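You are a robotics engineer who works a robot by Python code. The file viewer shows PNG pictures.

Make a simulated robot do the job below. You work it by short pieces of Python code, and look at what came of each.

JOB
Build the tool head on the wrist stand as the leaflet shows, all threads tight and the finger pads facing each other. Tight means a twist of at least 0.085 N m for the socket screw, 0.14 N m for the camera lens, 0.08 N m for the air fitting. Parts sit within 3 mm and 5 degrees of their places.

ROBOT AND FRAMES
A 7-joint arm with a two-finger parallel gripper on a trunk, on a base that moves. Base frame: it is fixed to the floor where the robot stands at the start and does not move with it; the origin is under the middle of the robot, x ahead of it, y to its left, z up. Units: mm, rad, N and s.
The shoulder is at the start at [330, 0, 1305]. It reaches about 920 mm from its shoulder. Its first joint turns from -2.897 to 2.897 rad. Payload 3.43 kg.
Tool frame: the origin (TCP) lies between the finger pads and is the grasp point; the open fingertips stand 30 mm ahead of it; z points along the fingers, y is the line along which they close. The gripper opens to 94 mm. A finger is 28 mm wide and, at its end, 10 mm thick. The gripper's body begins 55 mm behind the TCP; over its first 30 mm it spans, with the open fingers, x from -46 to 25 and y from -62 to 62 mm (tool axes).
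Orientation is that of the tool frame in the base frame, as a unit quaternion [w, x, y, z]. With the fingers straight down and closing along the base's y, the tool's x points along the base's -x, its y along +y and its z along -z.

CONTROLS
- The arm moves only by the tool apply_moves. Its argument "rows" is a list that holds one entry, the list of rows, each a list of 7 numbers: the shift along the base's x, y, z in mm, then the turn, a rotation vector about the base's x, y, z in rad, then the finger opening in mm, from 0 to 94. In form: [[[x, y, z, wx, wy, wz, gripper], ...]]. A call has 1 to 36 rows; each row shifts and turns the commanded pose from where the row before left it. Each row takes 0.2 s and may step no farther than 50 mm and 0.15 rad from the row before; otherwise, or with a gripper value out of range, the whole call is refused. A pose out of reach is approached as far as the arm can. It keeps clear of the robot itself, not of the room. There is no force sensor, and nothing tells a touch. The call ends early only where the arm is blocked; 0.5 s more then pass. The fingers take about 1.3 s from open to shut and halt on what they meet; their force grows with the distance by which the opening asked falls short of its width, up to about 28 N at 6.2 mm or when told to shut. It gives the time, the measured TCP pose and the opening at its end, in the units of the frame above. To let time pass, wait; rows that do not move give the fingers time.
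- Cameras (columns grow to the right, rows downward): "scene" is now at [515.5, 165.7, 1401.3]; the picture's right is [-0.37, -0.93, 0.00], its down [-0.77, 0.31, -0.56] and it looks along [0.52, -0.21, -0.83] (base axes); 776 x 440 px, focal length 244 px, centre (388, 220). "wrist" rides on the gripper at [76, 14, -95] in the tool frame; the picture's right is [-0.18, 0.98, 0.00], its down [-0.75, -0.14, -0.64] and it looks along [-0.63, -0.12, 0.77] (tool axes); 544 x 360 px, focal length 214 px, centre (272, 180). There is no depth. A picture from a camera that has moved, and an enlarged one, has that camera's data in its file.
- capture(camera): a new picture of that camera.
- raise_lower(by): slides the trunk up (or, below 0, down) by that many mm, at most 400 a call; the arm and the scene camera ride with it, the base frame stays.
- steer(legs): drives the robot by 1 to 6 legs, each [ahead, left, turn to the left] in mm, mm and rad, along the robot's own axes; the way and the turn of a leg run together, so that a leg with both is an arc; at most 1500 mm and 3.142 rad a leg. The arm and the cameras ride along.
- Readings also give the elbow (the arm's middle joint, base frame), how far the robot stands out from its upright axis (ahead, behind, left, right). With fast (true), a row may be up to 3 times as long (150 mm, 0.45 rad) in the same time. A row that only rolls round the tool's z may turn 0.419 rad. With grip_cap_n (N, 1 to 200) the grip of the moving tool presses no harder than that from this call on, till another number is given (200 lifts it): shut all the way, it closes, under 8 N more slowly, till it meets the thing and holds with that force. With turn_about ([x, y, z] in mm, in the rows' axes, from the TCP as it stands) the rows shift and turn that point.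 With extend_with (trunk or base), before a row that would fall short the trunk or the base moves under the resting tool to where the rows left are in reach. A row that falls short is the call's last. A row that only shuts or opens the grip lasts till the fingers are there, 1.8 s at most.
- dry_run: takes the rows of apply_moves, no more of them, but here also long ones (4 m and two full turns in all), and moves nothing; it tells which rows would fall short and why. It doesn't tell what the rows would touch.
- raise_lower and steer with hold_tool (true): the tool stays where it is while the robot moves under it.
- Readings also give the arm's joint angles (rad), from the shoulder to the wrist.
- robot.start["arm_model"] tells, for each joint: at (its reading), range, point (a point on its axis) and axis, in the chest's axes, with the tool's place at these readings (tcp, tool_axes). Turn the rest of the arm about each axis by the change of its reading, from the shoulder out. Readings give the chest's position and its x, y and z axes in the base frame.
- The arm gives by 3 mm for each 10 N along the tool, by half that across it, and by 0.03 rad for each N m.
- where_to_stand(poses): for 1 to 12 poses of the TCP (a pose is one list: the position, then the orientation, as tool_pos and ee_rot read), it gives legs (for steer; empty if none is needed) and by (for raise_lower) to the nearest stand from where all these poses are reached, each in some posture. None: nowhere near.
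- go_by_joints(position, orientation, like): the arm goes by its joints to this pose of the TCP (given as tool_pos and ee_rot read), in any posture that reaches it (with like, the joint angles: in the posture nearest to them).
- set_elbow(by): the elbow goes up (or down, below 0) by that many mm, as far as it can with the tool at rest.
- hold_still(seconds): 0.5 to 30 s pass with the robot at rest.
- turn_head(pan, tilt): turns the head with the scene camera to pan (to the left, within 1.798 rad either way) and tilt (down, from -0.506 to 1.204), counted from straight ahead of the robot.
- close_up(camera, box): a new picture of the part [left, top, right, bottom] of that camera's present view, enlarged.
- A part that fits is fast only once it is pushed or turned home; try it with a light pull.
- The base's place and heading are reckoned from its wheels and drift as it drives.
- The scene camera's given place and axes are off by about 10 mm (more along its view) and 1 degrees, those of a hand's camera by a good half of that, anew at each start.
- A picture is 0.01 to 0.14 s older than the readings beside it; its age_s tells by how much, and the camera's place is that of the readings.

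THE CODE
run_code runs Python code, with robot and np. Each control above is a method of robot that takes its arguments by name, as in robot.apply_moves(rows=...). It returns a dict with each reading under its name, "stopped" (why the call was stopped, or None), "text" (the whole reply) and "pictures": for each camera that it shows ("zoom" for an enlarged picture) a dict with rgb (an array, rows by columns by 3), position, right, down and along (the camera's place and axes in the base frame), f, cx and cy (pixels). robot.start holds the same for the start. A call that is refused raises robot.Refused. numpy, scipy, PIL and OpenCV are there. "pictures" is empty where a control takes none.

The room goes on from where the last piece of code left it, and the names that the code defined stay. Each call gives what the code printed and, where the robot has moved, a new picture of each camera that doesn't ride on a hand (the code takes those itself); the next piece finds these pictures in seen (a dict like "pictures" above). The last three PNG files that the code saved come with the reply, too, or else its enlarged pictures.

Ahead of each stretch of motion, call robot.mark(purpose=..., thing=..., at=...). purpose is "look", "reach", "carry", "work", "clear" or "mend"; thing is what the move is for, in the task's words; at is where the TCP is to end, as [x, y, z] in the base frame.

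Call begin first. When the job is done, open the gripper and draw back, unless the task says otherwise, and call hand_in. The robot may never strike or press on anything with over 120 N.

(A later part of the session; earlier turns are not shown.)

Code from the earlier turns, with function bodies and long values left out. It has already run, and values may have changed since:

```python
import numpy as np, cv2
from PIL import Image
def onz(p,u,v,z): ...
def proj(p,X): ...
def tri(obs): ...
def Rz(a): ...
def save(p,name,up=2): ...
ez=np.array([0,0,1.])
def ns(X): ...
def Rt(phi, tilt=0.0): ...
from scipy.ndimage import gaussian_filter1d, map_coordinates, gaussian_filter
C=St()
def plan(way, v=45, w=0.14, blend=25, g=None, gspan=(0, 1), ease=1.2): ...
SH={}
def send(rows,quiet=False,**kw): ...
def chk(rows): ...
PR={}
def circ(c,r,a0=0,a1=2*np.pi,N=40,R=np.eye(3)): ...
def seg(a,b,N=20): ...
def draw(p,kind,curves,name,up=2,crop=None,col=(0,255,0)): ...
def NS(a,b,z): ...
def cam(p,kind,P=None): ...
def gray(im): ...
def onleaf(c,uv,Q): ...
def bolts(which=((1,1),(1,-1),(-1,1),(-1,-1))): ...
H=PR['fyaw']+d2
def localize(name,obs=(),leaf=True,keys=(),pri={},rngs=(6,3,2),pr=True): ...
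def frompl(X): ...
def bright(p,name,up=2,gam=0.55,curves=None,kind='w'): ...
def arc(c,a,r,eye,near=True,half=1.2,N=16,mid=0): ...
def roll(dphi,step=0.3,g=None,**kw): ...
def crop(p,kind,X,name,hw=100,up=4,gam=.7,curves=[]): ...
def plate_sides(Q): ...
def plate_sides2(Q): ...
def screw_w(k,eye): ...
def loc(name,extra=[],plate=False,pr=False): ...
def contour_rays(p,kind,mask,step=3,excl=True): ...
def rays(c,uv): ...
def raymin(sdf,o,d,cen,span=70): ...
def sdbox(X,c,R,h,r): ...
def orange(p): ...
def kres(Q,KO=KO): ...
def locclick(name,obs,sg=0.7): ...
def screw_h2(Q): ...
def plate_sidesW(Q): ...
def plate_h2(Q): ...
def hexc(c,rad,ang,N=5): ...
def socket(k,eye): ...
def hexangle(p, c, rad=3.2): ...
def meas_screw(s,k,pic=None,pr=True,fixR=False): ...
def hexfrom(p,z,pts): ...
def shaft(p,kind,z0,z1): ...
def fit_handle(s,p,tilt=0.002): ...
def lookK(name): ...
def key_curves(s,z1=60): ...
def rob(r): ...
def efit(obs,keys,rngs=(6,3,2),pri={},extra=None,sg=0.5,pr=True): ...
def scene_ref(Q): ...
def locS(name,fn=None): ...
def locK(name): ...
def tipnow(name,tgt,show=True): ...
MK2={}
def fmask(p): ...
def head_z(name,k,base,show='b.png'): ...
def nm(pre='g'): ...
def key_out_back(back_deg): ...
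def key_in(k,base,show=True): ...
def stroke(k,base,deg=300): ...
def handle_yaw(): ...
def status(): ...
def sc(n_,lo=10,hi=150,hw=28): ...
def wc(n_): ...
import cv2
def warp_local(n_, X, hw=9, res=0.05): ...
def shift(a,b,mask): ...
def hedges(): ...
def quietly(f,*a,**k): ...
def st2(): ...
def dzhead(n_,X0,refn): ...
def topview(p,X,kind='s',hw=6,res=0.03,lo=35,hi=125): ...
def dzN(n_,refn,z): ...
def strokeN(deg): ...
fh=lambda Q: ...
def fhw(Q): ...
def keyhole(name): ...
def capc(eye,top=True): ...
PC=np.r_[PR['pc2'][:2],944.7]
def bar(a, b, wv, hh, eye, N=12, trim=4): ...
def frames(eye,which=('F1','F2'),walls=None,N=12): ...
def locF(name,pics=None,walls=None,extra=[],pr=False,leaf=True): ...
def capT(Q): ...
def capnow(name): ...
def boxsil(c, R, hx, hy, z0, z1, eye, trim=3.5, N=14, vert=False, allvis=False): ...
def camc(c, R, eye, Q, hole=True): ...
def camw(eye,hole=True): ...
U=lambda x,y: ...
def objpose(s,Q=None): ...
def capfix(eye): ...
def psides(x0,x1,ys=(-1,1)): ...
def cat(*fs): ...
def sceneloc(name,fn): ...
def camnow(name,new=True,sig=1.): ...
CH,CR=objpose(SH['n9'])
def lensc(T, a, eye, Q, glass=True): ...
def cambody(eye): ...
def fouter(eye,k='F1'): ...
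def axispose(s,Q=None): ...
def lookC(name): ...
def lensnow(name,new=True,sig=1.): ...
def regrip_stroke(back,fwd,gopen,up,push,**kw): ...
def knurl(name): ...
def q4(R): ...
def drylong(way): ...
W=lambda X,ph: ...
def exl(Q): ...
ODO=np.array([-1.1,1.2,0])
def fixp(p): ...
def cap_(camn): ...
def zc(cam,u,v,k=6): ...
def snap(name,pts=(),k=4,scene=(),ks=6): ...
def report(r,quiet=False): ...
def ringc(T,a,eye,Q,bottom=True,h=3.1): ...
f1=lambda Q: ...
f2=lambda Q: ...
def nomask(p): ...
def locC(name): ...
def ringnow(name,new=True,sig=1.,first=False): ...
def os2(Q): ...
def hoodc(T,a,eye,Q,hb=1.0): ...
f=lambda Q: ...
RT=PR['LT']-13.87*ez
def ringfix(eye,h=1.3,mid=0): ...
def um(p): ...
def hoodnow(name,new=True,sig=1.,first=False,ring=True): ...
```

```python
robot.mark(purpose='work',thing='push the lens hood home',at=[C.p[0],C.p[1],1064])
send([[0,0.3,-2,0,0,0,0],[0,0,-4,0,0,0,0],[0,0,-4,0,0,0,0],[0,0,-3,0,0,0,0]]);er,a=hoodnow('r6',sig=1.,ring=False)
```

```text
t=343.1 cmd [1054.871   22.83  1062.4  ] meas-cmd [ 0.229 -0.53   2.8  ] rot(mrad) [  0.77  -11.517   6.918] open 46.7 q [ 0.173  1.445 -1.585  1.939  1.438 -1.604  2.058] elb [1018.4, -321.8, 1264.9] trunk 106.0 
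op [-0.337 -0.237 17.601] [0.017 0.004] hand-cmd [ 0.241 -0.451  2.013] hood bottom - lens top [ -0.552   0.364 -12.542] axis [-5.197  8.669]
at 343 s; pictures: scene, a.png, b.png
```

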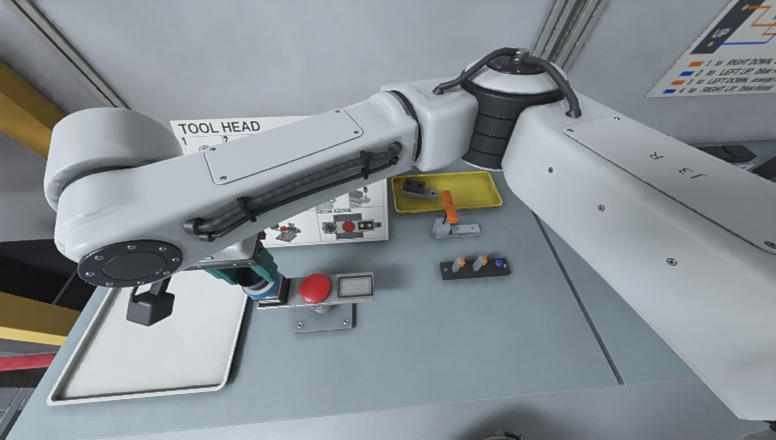

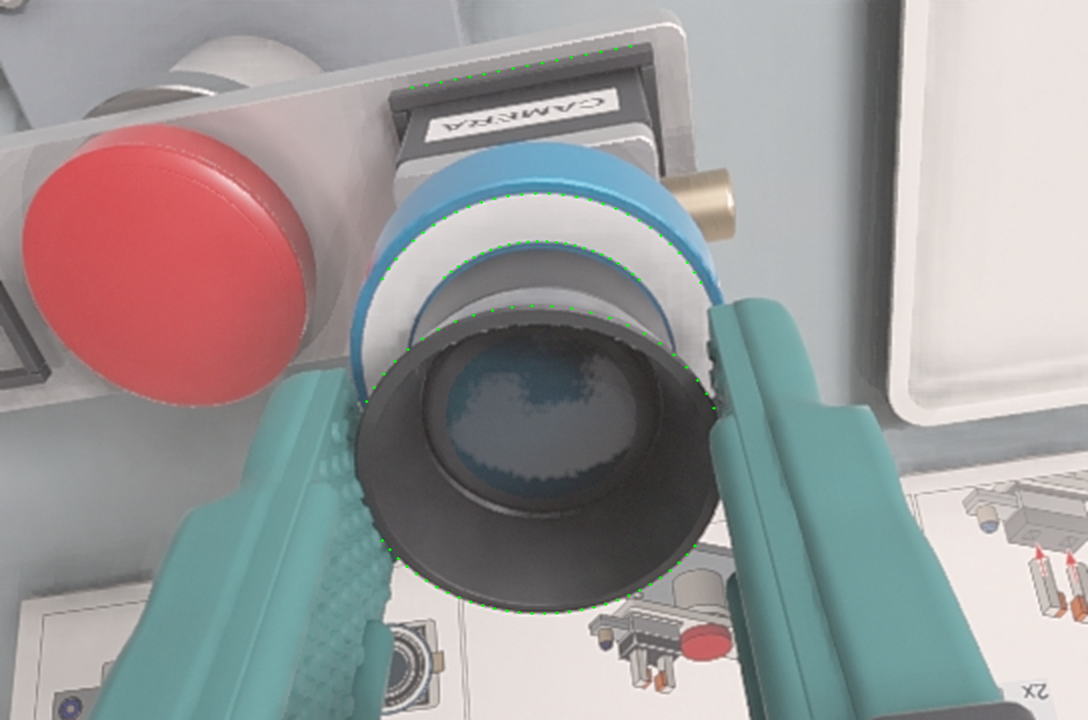

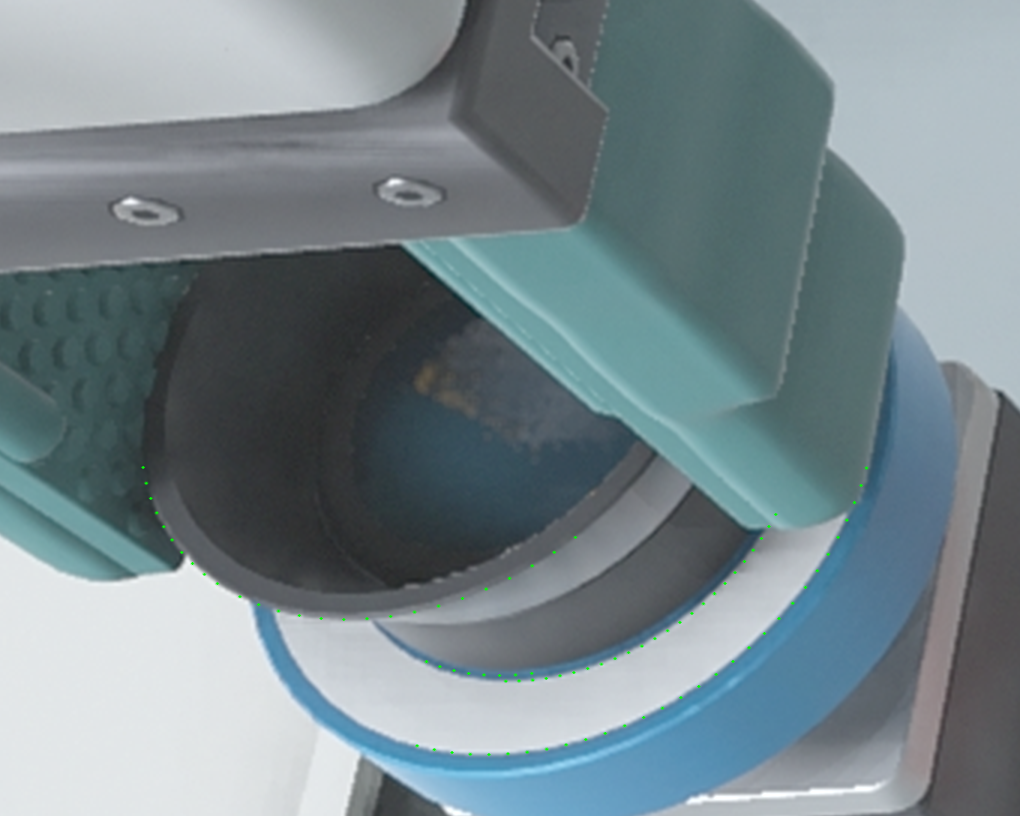

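```python
send([[0,0,-2.5,0,0,0,0],[0,0,-2.5,0,0,0,0],[0,0,-1.5,0,0,0,0]]);er,a=hoodnow('r7',sig=1.,ring=False)
```

```text
t=343.9 cmd [1054.871   22.83  1055.9  ] meas-cmd [ 0.129 -1.23   8.7  ] rot(mrad) [  0.77  -11.517   6.918] open 47.0 q [ 0.173  1.442 -1.585  1.936  1.435 -1.606  2.056] elb [1018.4, -323.1, 1263.4] trunk 106.0 
op [-0.276 -0.346 16.98 ] [0.028 0.008] hand-cmd [ 0.368 -0.477  7.889] hood bottom - lens top [ -0.637   0.448 -12.54 ] axis [-11.216  15.863]
at 344 s; pictures: scene, a.png, b.png
```

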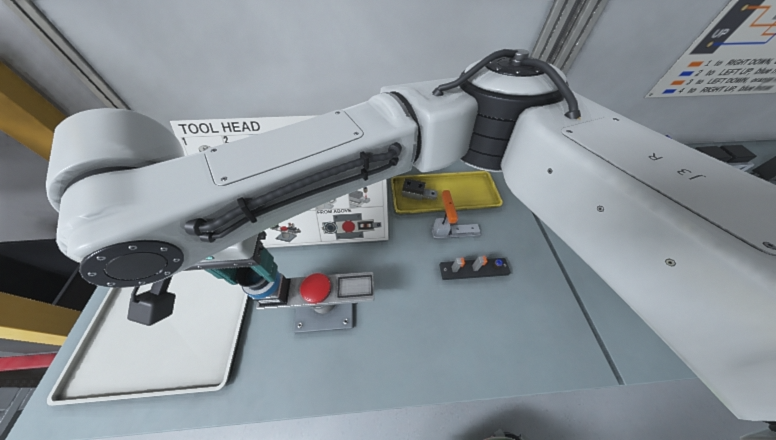

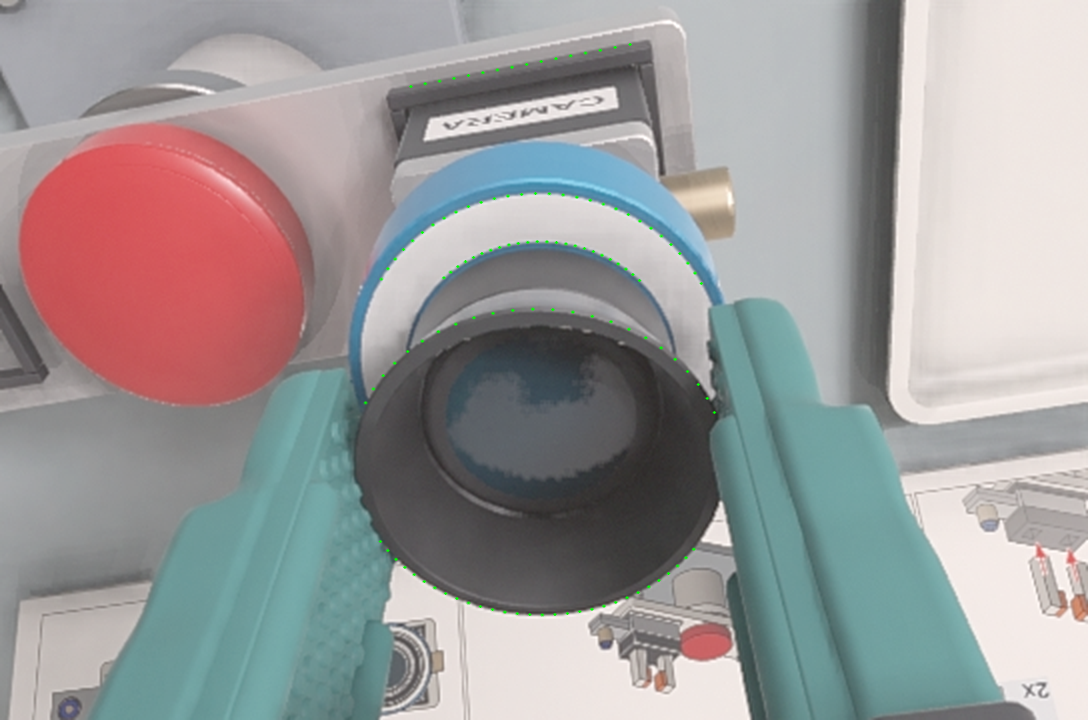

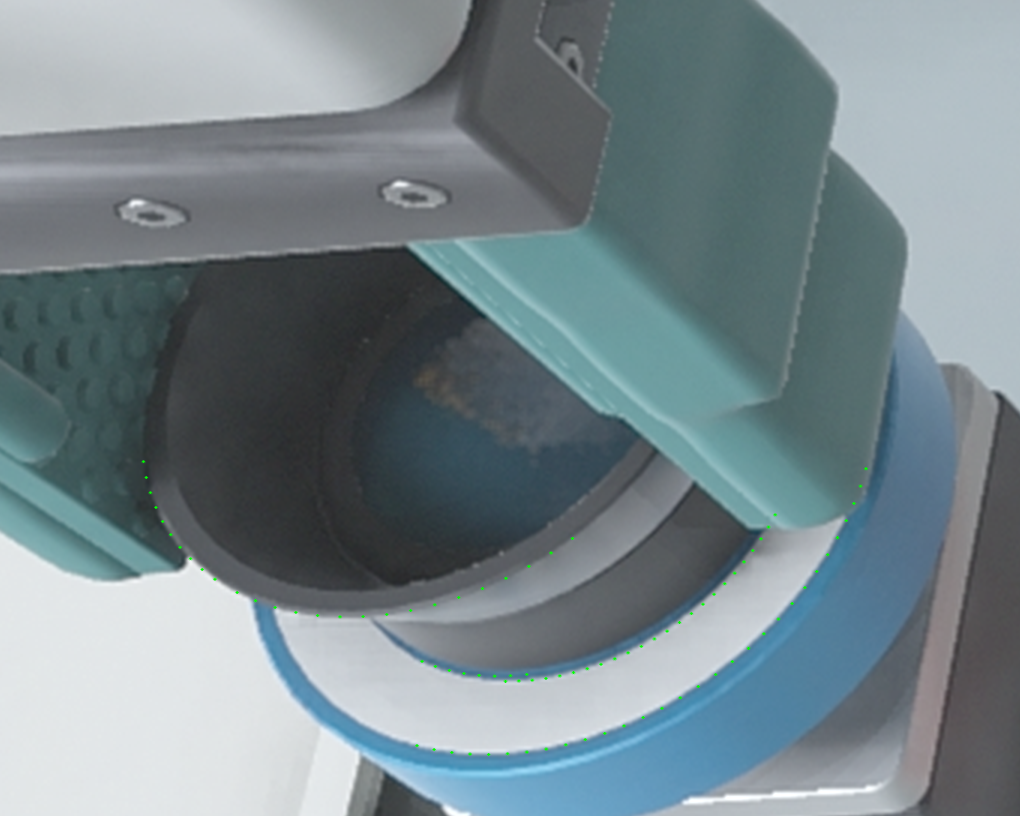

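```python
s=SH['r7'];ew=cam(s['w'],'w')['position'];es=cam(s['s'],'s')['position'];zw=um(s['z'][0]);zs=um(s['sz'][1]);PR['ht']=PR['LT']+14.5*ez
efit([(zw,'w',lambda Q:[arc(Q['ht']-.3*ez,-ez,Q['hR'],ew,False,1.1,30),arc(Q['ht']-.5*ez,-ez,Q['hR'],ew,True,1.1,24)]),(zs,'s',lambda Q:[arc(Q['ht']-.3*ez,-ez,Q['hR'],es,True,.3,10,mid=1.75),arc(Q['ht']-.5*ez,-ez,Q['hR'],es,True,.3,10,mid=1.2)])],['ht'],rngs=(4,2),sg=1)
print('hood top - lens top',PR['ht']-PR['LT'],'hood top - ring top',PR['ht'][2]-RT[2],'H',PR['hH'])
robot.mark(purpose='clear',thing='lens hood',at=list(C.p+[0,0,35]))
send([[0,0,4,0,0,0,0],[0,0,3,0,0,0,0],[0,0,1.3,0,0,0,0],[0,0,0,0,0,0,60]])
pb1=SH['r1']['body'];cb1=cam(pb1,'s');pb2=SH['q0']['z'][1];cb2=cam(pb2,'w')
for nm_,u1,u2 in (('fit hole',(938,465),(373,614)),('top near right',(828,437),(486,449)),('top far right',(851,337),(682,544)),('bottom near right',(806,550),(350,350)),('tab near top',(980,510),(258,660)),('tab far top',(994,438),(378,712)),('tab near bottom',(970,548),(218,622)),('mid near right',(817,488),(424,402))):
    X,res=tri([(cb1,u1[0]/2,u1[1]/2),(cb2,u2[0]/2,u2[1]/2)]);print(nm_,np.round(X,1),np.round(ns(X),1),res)
```

```text
med|res| px [0.12, 0.27] n [48, 18]
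   ht [1055.876   22.058 1046.316] +- [0.081 0.061 0.119]
hood top - lens top [-0.075  0.127 14.606] hood top - ring top 28.476278184942316 H 27.647897957618845
t=345.2 cmd [1054.871   22.83  1064.2  ] meas-cmd [ 0.629 -0.93   0.   ] rot(mrad) [-0.61  -7.262  6.925] open 60.1 q [ 0.173  1.44  -1.581  1.934  1.44  -1.607  2.051] elb [1018.4, -323.1, 1263.4] trunk 106.0 
fit hole [1206.5 -405.9  890.6] [1272.6  -31.2  890.6] [0.591 0.591]
top near right [1209.2 -375.7  910.2] [1266.2   -1.5  910.2] [0.679 0.679]
top far right [1234.4 -394.5  910.6] [1295.8  -12.   910.6] [0.333 0.333]
bottom near right [1209.7 -376.5  869.2] [1267.    -2.1  869.2] [0.207 0.207]
tab near top [1191.9 -409.5  889.1] [1259.7  -38.9  889.1] [0.473 0.473]
tab far top [1207.9 -421.   892. ] [1278.4  -45.2  892. ] [0.756 0.756]
tab near bottom [1190.7 -408.7  877.1] [1258.3  -38.5  877.1] [0.33 0.33]
mid near right [1209.6 -375.9  892.1] [1266.7   -1.6  892.1] [0.392 0.392]
at 345 s; pictures: scene
```

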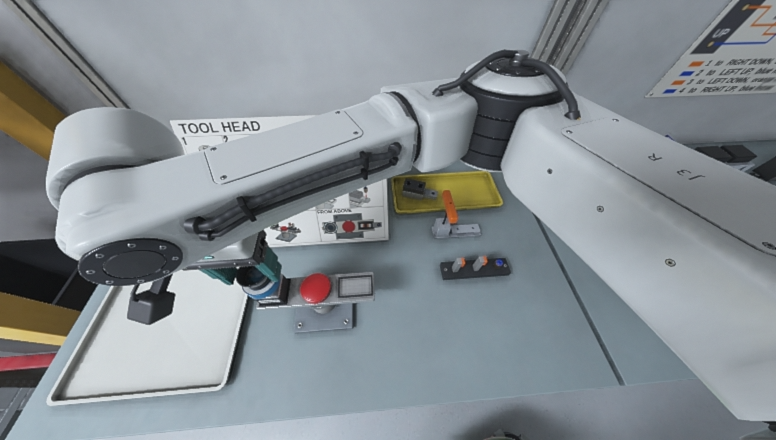

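```python
s=lookC('r8');s['sz'].append(zc('scene',*proj(cam(s['s'],'s'),PR['LT']),6));s['hi']=zc('wrist',268,128,6);s['hi']['shot']='d_r8'
ew=cam(s['w'],'w')['position'];es=cam(s['s'],'s')['position'];kk='ds_r8';PR[kk]=np.zeros(6)
for p in s['sz']: p['shot']=kk
zw=um(s['z'][0]);zs=um(s['sz'][1]);zh6=um(s['hi'])
quietly(localize,'r8',[(zw,'w',cat(fouter(ew),ringfix(ew,1.0))),(s['bolt'],'w',cat(bolts(),capfix(ew),frames(ew,which=('F2',))))],pr=False,rngs=(7,4,2))
efit([(zs,'s',cat(capfix(es),fouter(es),ringfix(es,.9,.3)))],[kk],pri={kk:(np.zeros(6),np.array([.3,.3,.3,1,1,1]))},rngs=(5,2),sg=1,pr=False)
def radial(p,kind,eye,mid):
    c=cam(p,kind);rr=np.arange(18.4,21.6,.1);out=[]
    for r_ in rr:
        uv=np.array(proj(c,arc(RT,-ez,r_,eye,True,.25,20,mid=mid)));uv=uv if uv.shape[1]==2 else uv.T
        v=cv2.remap(p['rgb'].astype(np.float32),uv[:,:1].astype(np.float32),uv[:,1:].astype(np.float32),cv2.INTER_LINEAR).mean((0,1));out.append(v)
    out=np.array(out);b=out[:,2]-out[:,0];g=out[:,0]
    i=np.argmax(b>(b[:4].mean()+b.max())/2);j=np.argmax(g>(g.min()+g[-3:].mean())/2);return round(rr[i],2),round(rr[j],2)
for m_ in (-1,-.5,0,.5,1): print('wrist',m_,radial(zh6,'w',ew,m_),'cot',round(np.linalg.norm((ew-RT)[:2])/(ew-RT)[2],2),'scene',radial(zs,'s',es,m_),round(np.linalg.norm((es-RT)[:2])/(es-RT)[2],2))
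bright(zh6,'a.png',gam=.6);crop(zs,'s',RT,'b.png',hw=130,up=4,gam=.6)
```

```text
wrist -1 (np.float64(19.8), np.float64(18.4)) cot 0.55 scene (np.float64(18.4), np.float64(18.4)) 0.66
wrist -0.5 (np.float64(19.6), np.float64(20.4)) cot 0.55 scene (np.float64(19.0), np.float64(20.2)) 0.66
wrist 0 (np.float64(19.5), np.float64(20.4)) cot 0.55 scene (np.float64(19.0), np.float64(20.1)) 0.66
wrist 0.5 (np.float64(19.5), np.float64(20.4)) cot 0.55 scene (np.float64(19.0), np.float64(20.1)) 0.66
wrist 1 (np.float64(19.6), np.float64(18.4)) cot 0.55 scene (np.float64(19.2), np.float64(20.2)) 0.66
at 345 s; pictures: a.png, b.png
```

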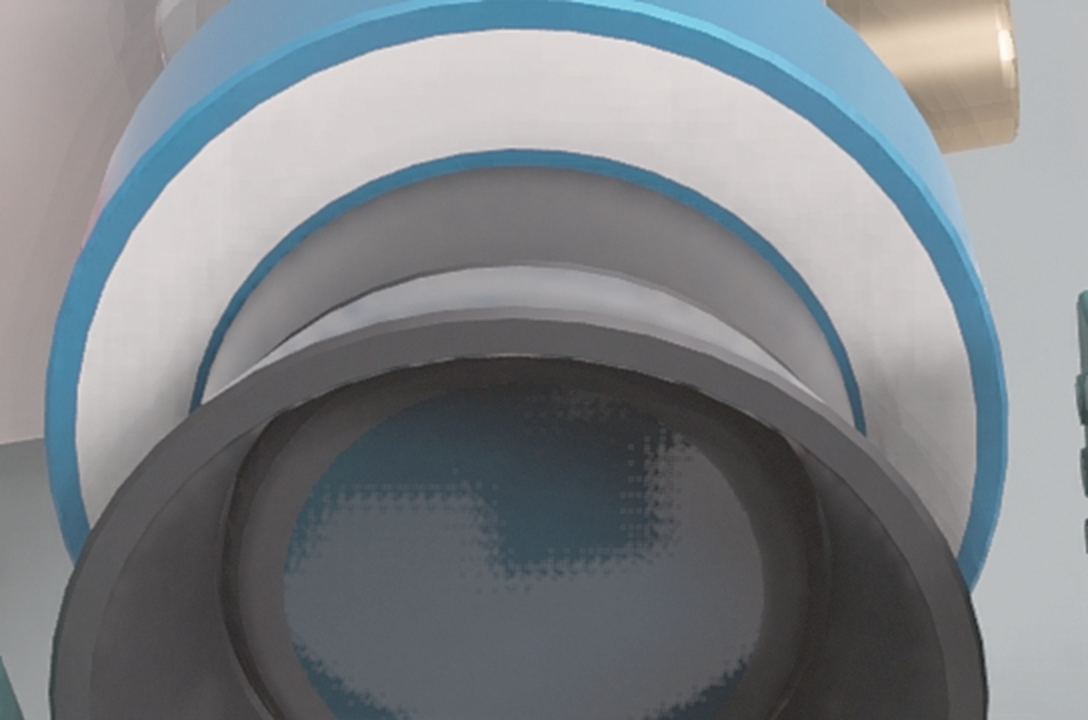

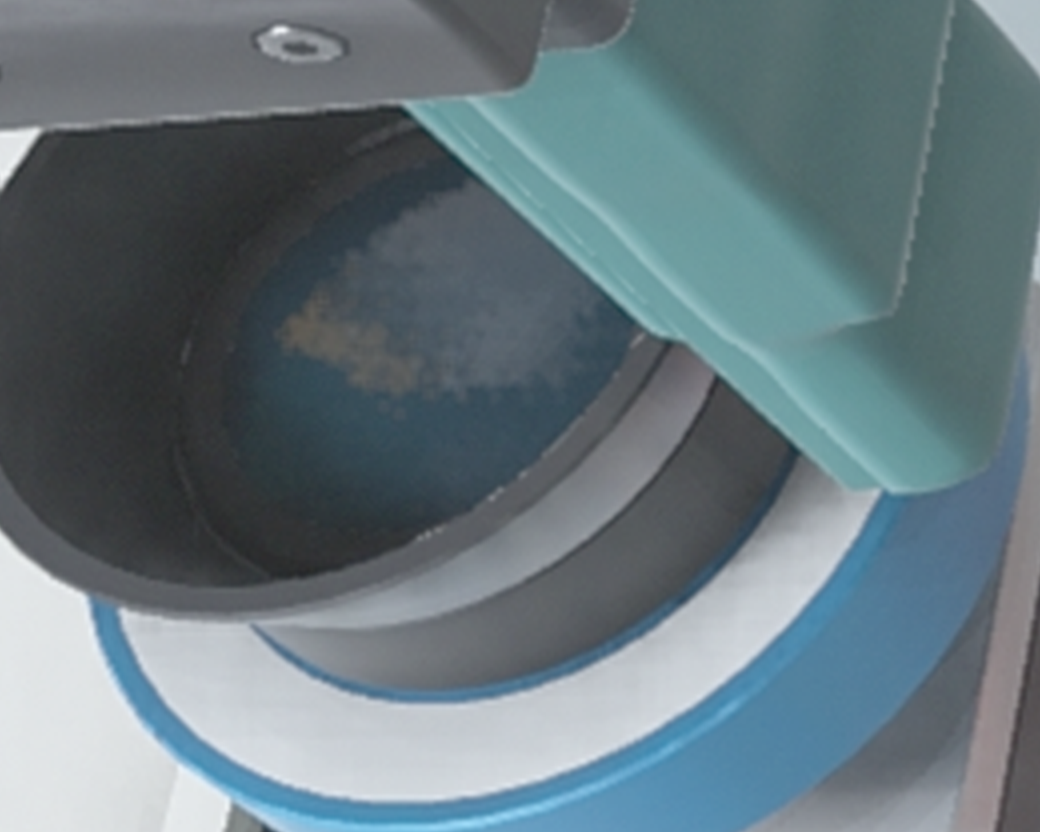

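```python
robot.mark(purpose='work',thing='light pull on the lens hood',at=list(C.p+[0,0,3]))
send([[0,0,0,0,0,0,0]],grip_cap_n=3);send([[0,0,1.5,0,0,0,0],[0,0,1.7,0,0,0,0]])
s=lookC('r9');s['sz'].append(zc('scene',*proj(cam(s['s'],'s'),PR['LT']),6));s['hi']=zc('wrist',268,128,6)
ims=[]
for n_ in ('r8','r9'):
    p=SH[n_]['sz'][1];q=dict(p);q.pop('shot',None);crop(q,'s',CH+[0,0,15],'t.png',hw=170,up=2,gam=.6);ims.append(np.array(Image.open('t.png').convert('RGB')))
save(np.concatenate(ims,1),'a.png',1);bright(s['hi'],'b.png',gam=.6)
def eccshift(n0,n1,X,hw=8):
    out=[]
    for n_ in (n0,n1):
        p=dict(SH[n_]['sz'][1]);p.pop('shot',None);c=cam(p,'s');e0=cam(SH[n0]['s'],'s')['position'];d=(X-e0)/np.linalg.norm(X-e0);r=np.cross(d,ez);r/=np.linalg.norm(r);up=np.cross(r,d)
        g=np.arange(-hw,hw,.1);A_,B_=np.meshgrid(g,-g);P=X+A_[...,None]*r+B_[...,None]*up;uv=np.array(proj(c,P.reshape(-1,3)));uv=uv if uv.shape[1]==2 else uv.T
        out.append(cv2.remap(gray(p['rgb']).astype(np.float32),uv[:,0].reshape(A_.shape).astype(np.float32),uv[:,1].reshape(A_.shape).astype(np.float32),cv2.INTER_CUBIC))
    W_=np.eye(2,3,dtype=np.float32);cc,W_=cv2.findTransformECC(out[0],out[1],W_,cv2.MOTION_TRANSLATION,(3,200,1e-6),None,9);return np.round([W_[0,2]*.1,-W_[1,2]*.1/up[2]],2)
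for nm_,X in (('frame corner',frompl([-53,-25,3])),('cap',PC+NS(20,20,13)),('camera label',CH+NS(-22,-12,-20)),('ring',RT+NS(-25,-12,-3)),('hood',RT+NS(-23,6,28))):
    try: print(nm_,eccshift('r8','r9',X,6))
    except Exception as ex: print(nm_,'fail')
```

```text
t=346.4 cmd [1054.871   22.83  1064.2  ] meas-cmd [ 0.229 -0.13  -1.1  ] rot(mrad) [-2.588 -6.963  6.928] open 48.0 q [ 0.171  1.438 -1.581  1.932  1.44  -1.609  2.053] elb [1016.7, -324.0, 1260.3] trunk 106.0 
t=347.1 cmd [1054.871   22.83  1067.4  ] meas-cmd [ 1.129 -1.63  -1.9  ] rot(mrad) [-1.99  -3.007  6.931] open 48.0 q [ 0.175  1.454 -1.588  1.937  1.452 -1.597  2.054] elb [1016.5, -321.4, 1266.4] trunk 106.0 
frame corner [-0.13 -0.02]
cap [0. 0.]
camera label [-0.02  0.97]
ring [-0.22  1.56]
hood [-0.16  1.35]
at 347 s; pictures: scene, t.png, a.png, b.png
```

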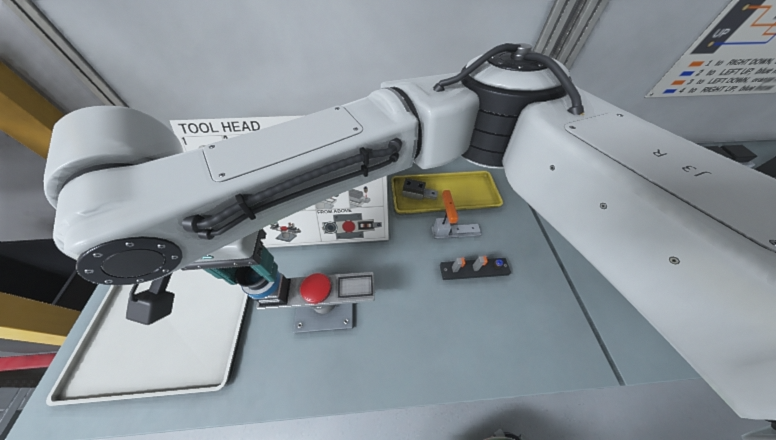

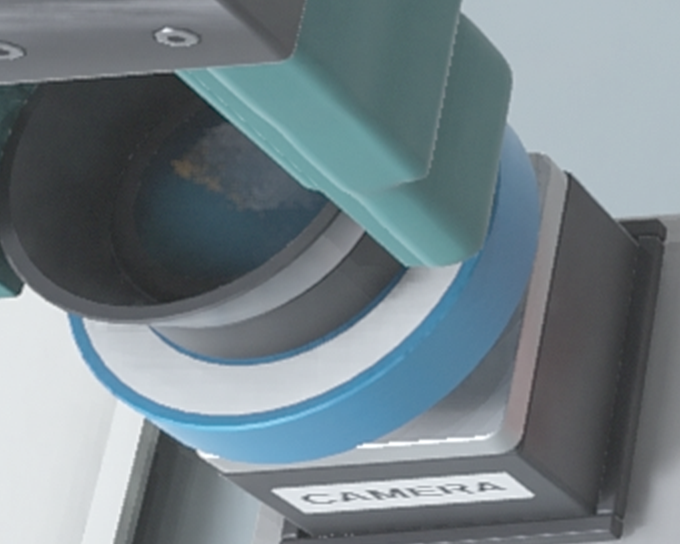

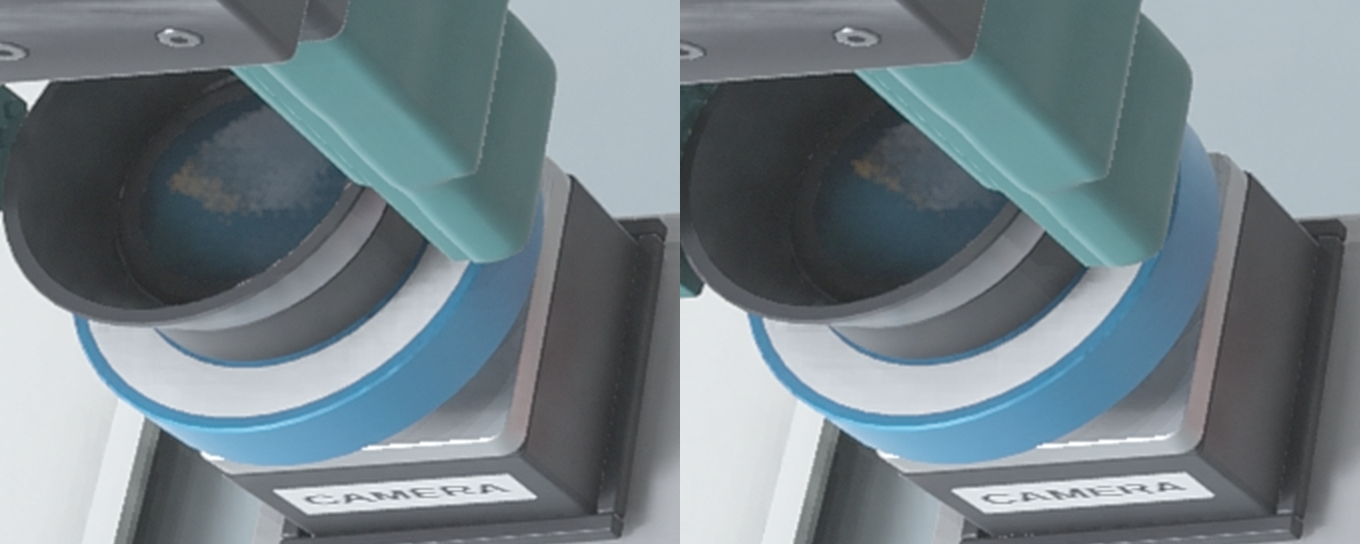

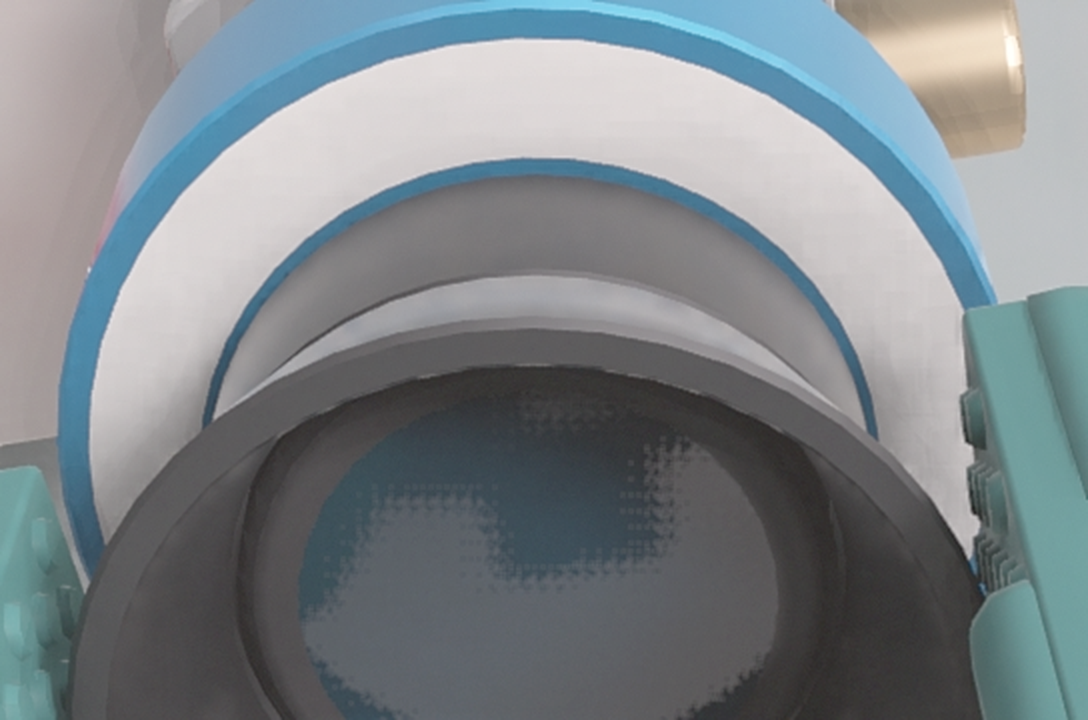

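```python
robot.mark(purpose='work',thing='press the camera stack down in its frame',at=list(C.p+[0,0,-3]))
send([[0,0,-1.5,0,0,0,0],[0,0,-3,0,0,0,0],[0,0,-4,0,0,0,0],[0,0,2,0,0,0,0],[0,0,2.5,0,0,0,0]],quiet=True,grip_cap_n=200)
robot.mark(purpose='clear',thing='lens hood',at=list(C.p+[0,0,35]))
send([[0,0,0,0,0,0,60]])
s=lookC('r10');s['sz'].append(zc('scene',*proj(cam(s['s'],'s'),PR['LT']),6))
for nm_,X in (('cap',PC+NS(20,20,13)),('camera label',CH+NS(-22,-12,-20)),('ring',RT+NS(-25,-12,-3)),('hood',RT+NS(-23,6,28))): print(nm_,eccshift('r8','r10',X,6))
P=[onz(cb1,u/2,v/2,903) for u,v in ((606,289),(851,337),(828,437),(574,387))];print(np.round(P,1),[round(np.linalg.norm(P[i]-P[(i+1)%4]),1) for i in range(4)])
PR['bc']=np.mean(P,0);PR['byaw']=np.arctan2(*(P[2]-P[3]+P[1]-P[0])[1::-1])
loc_=lambda X:(X-PR['bc'])@Rz(PR['byaw'])
for u,v,z in ((622,320,903),(670,324,903),(660,373,903),(614,365,903),(766,348,903),(815,353,903),(805,402,903),(757,394,903),(938,465,884),(980,510,884),(994,438,884),(970,548,871),(806,550,862),(817,488,885)): print((u,v),np.round(loc_(onz(cb1,u/2,v/2,z)),1))
```

```text
t=349.3 cmd [1054.871   22.83  1063.4  ] meas-cmd [-1.171 -1.53  -0.7  ] rot(mrad) [-2.588 -6.963  6.928] open 60.1 q [ 0.171  1.447 -1.592  1.937  1.443 -1.597  2.058] elb [1017.3, -320.9, 1263.8] trunk 106.0 
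cap [-0.07 -0.  ]
camera label [ 0.09 -0.27]
ring [ 0.06 -0.22]
hood [ 0.05 -0.16]
[[1275.7 -351.7  903. ]
 [1240.6 -399.1  903. ]
 [1214.7 -380.1  903. ]
 [1250.  -332.   903. ]] [np.float64(59.0), np.float64(32.1), np.float64(59.6), np.float64(32.4)]
(622, 320) [-23.6   7.4   0. ]
(670, 324) [-12.4   9.1   0. ]
(660, 373) [-11.5  -6.8   0. ]
(614, 365) [-22.4  -7.1   0. ]
(766, 348) [10.9  7.4  0. ]
(815, 353) [22.3  8.8  0. ]
(805, 402) [22.7 -6.9  0. ]
(757, 394) [11.5 -7.3  0. ]
(938, 465) [ 55.9  -0.9 -19. ]
(980, 510) [ 67.5 -12.  -19. ]
(994, 438) [ 67.5  11.  -19. ]
(970, 548) [ 67.5 -12.9 -32. ]
(806, 550) [ 29.7 -16.1 -41. ]
(817, 488) [ 29.5 -16.1 -18. ]
at 349 s; pictures: scene, 1311_zoom.png, 1312_zoom.png, 1313_zoom.png
```

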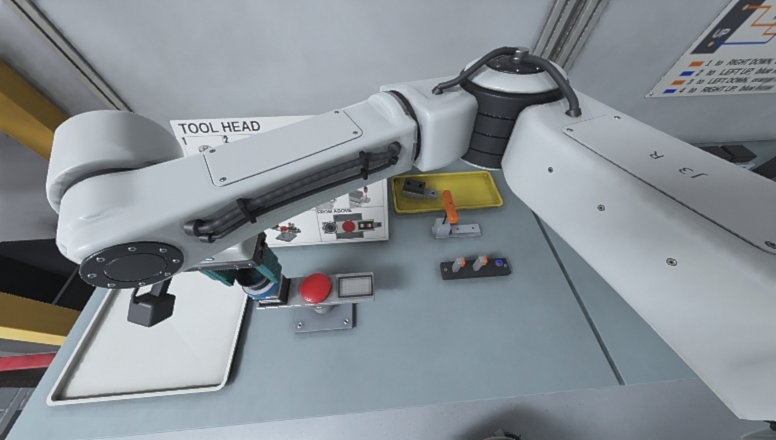

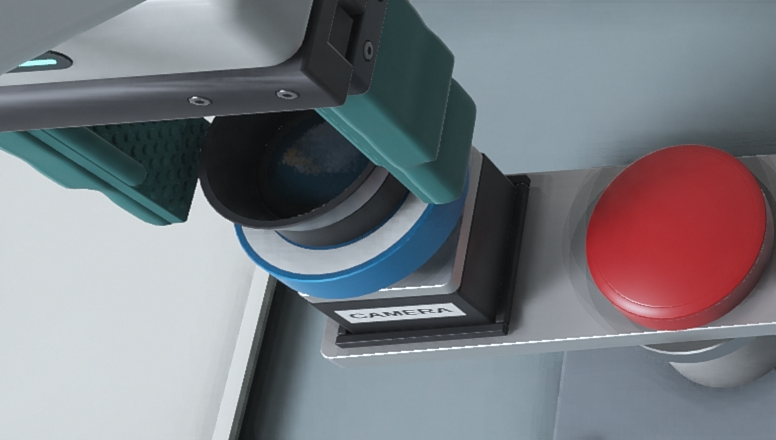

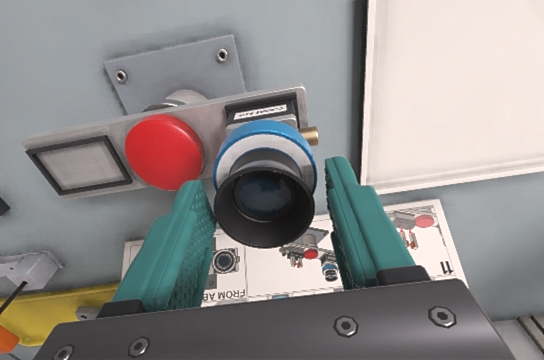

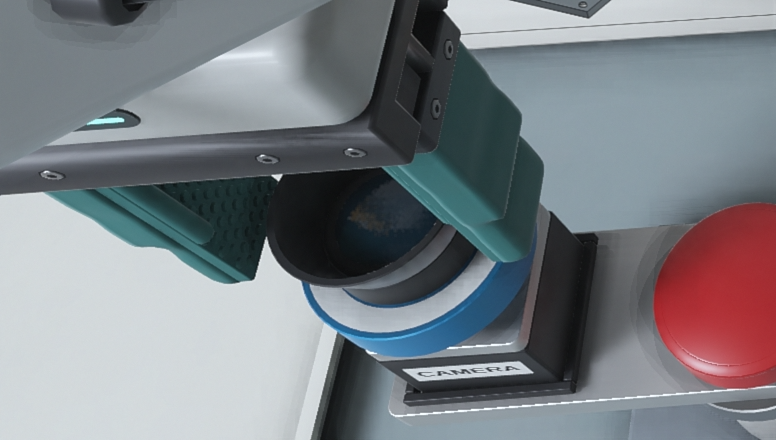

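```python
sc_=cap_('scene');c=cam(sc_,'s');Wp=C.p+[0,0,205];el=np.array(C.r['elbow'])+ODO
X=onz(c,127,264,Wp[2]);print('cap centre from wrist pt',X-Wp,np.linalg.norm((X-Wp)[:2]),'forearm dir',(Wp-el)/np.linalg.norm(Wp-el))
c1=cam(SH['r1']['s'],'s');zt=zc('scene',385,175,3);
for nm_,cc,uv in (('top right',c1,(385,112.5)),('bottom right',c1,(389,239)),('top left',c1,(169,121))):
    print(nm_,np.round(ns(onleaf(cc,np.array([uv],float),PR)[0]),1))
fd=(Wp-el)*[1,1,0];fd/=np.linalg.norm(fd);ax6=np.cross(ez,fd);d6=(X-Wp)@ax6;print(d6)
Rr=np.stack([fd,ez,ax6],1)
draw(sc_,'s',[circ(Wp+d6*ax6,r_,R=Rr,N=60) for r_ in (25,45)]+[circ(Wp+ez*h_,45,N=60) for h_ in (0,60,100)]+[seg(C.p,Wp+100*ez,60)],'a.png',2)
save(SH['q1']['s'],'b.png',2)
```

```text
cap centre from wrist pt [-95.685 -15.232   0.   ] 96.8895211085584 forearm dir [0.112 0.994 0.013]
top right [1297.5  101.3 1123.3]
bottom right [1149.1  102.5  865.3]
top left [1298.1  523.8 1122.8]
93.37181205062711
at 349 s; pictures: a.png, b.png
```

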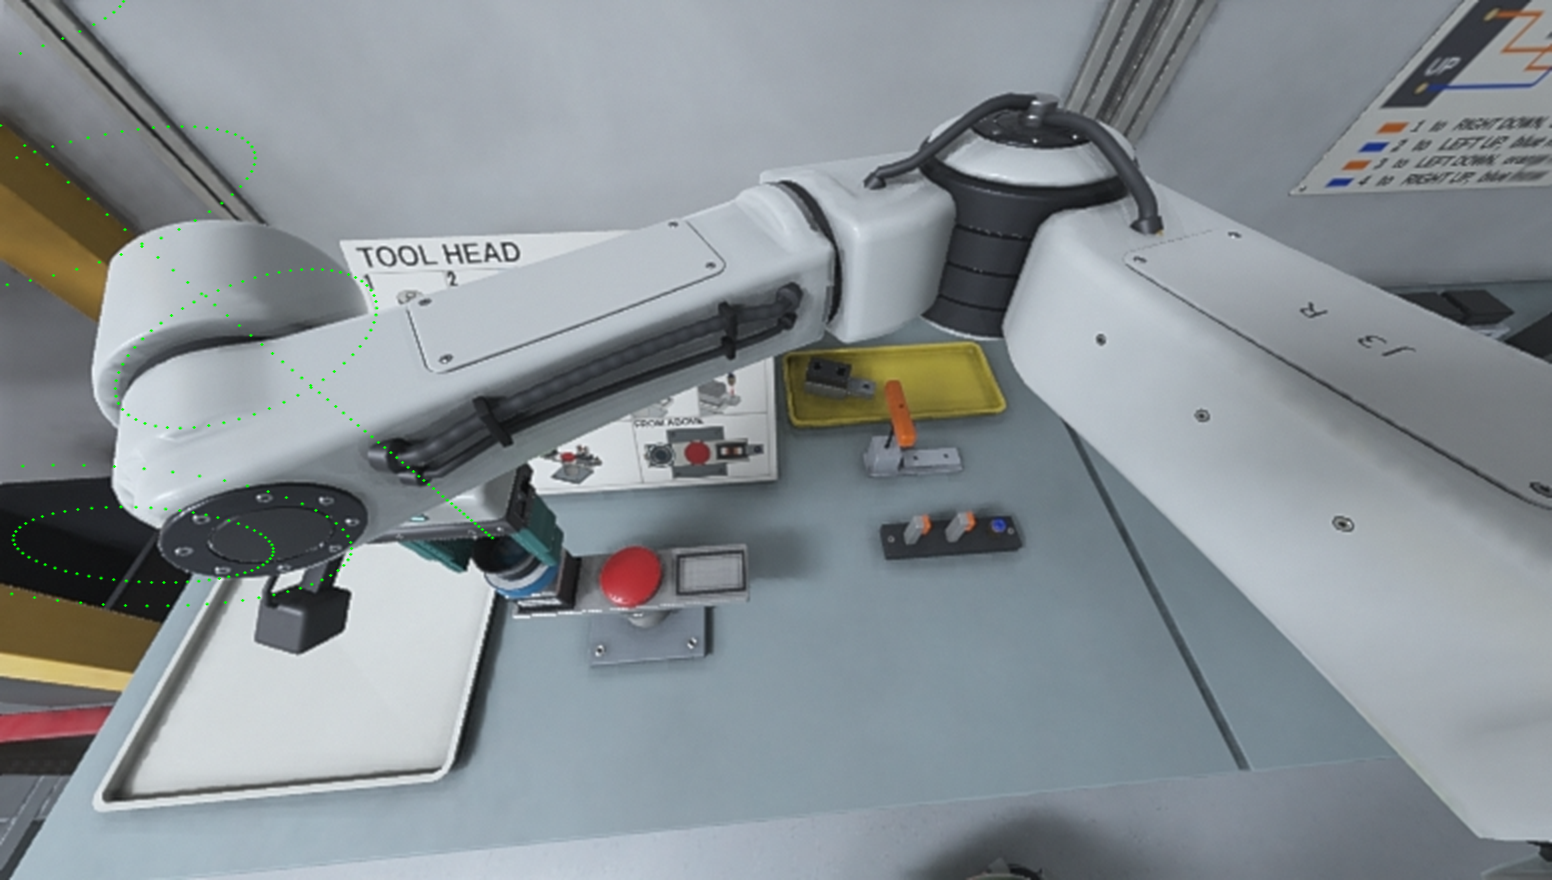

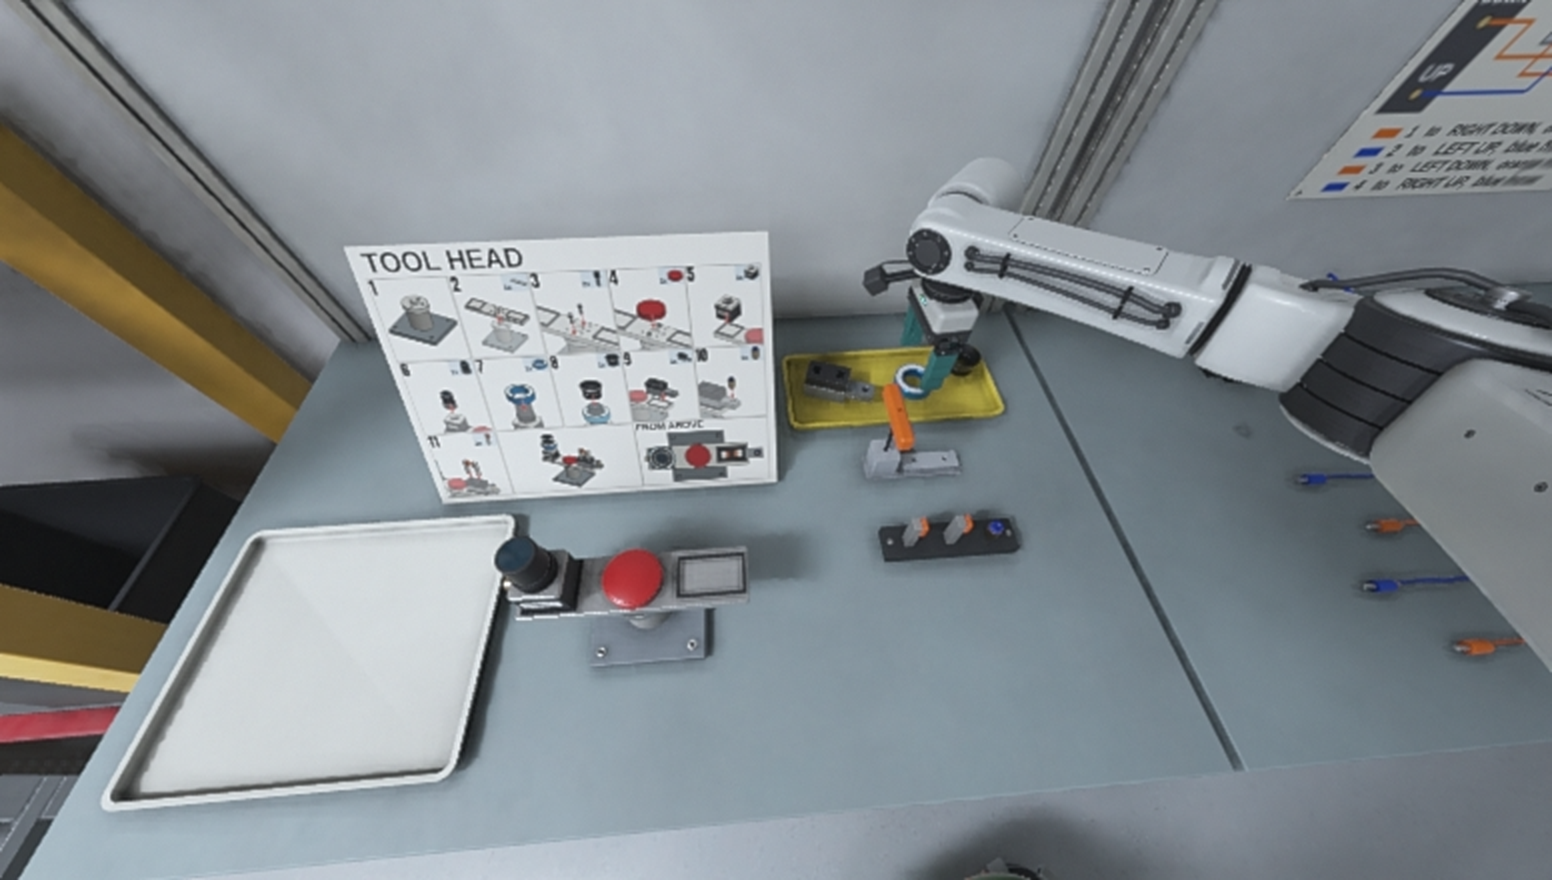

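```python
BC=PR['bc'].copy();phB=PR['byaw']+np.pi-H;print(np.degrees(phB),ns(BC));TB=0.24;RB=Rt(phB,TB)
tipB=BC+Rz(PR['byaw'])@np.array([1.5,0,-12]);GB=tipB-30*RB[:,2];print(GB,ns(GB),ns(GB-205*RB[:,2]))
robot.mark(purpose='reach',thing='gripper body',at=list(GB))
way=[(C.p+[0,0,34],Rt(0.02)),(NS(1090,120,1090),Rt(.55,.1)),(NS(1255,10,1045),Rt(phB-.1,TB)),(GB+[0,0,70],RB),(GB+[0,0,32],RB)]
rows=plan(way,v=47,blend=18,g=56,gspan=(.3,.7));print(len(rows),chk(rows));print(np.round(np.cumsum(np.array(rows)[:,:3],0)[:3],1))
```

```text
70.79989952308642 [1297.717   18.686  903.   ]
[1240.135 -372.675  920.14 ] [1294.879   10.535  920.14 ] [1278.853  -35.483 1119.264]
14 every row is in reach
[[  0.   -0.2  18.5]
 [  2.8 -29.3  33.1]
 [  7.  -73.9  31.6]]
at 349 s; pictures: scene
```

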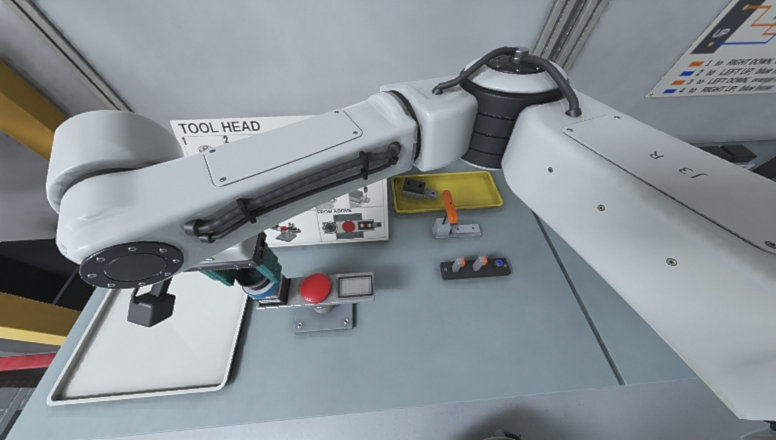

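```python
import inspect
robot.mark(purpose='reach',thing='gripper body',at=[float(v) for v in GB])
rows[0][2]+=5; rows[1][2]-=5
send(rows)
s=snap('b0',pts=[BC],k=2.5,scene=[BC],ks=4)
save(s['w'],'a.png');save(s['z'][0],'b.png');save(s['sz'][0],'c.png')
```

```text
t=352.7 cmd [1240.135 -372.675  952.14 ] meas-cmd [-0.735 -4.225 -0.64 ] rot(mrad) [ 7.709 -8.133  7.645] open 56.0 q [ 0.904  1.321 -1.723  1.58   1.375 -1.18  -0.248] elb [899.4, -554.5, 1210.1] trunk 106.0 
at 353 s; pictures: scene, a.png, b.png, c.png
```

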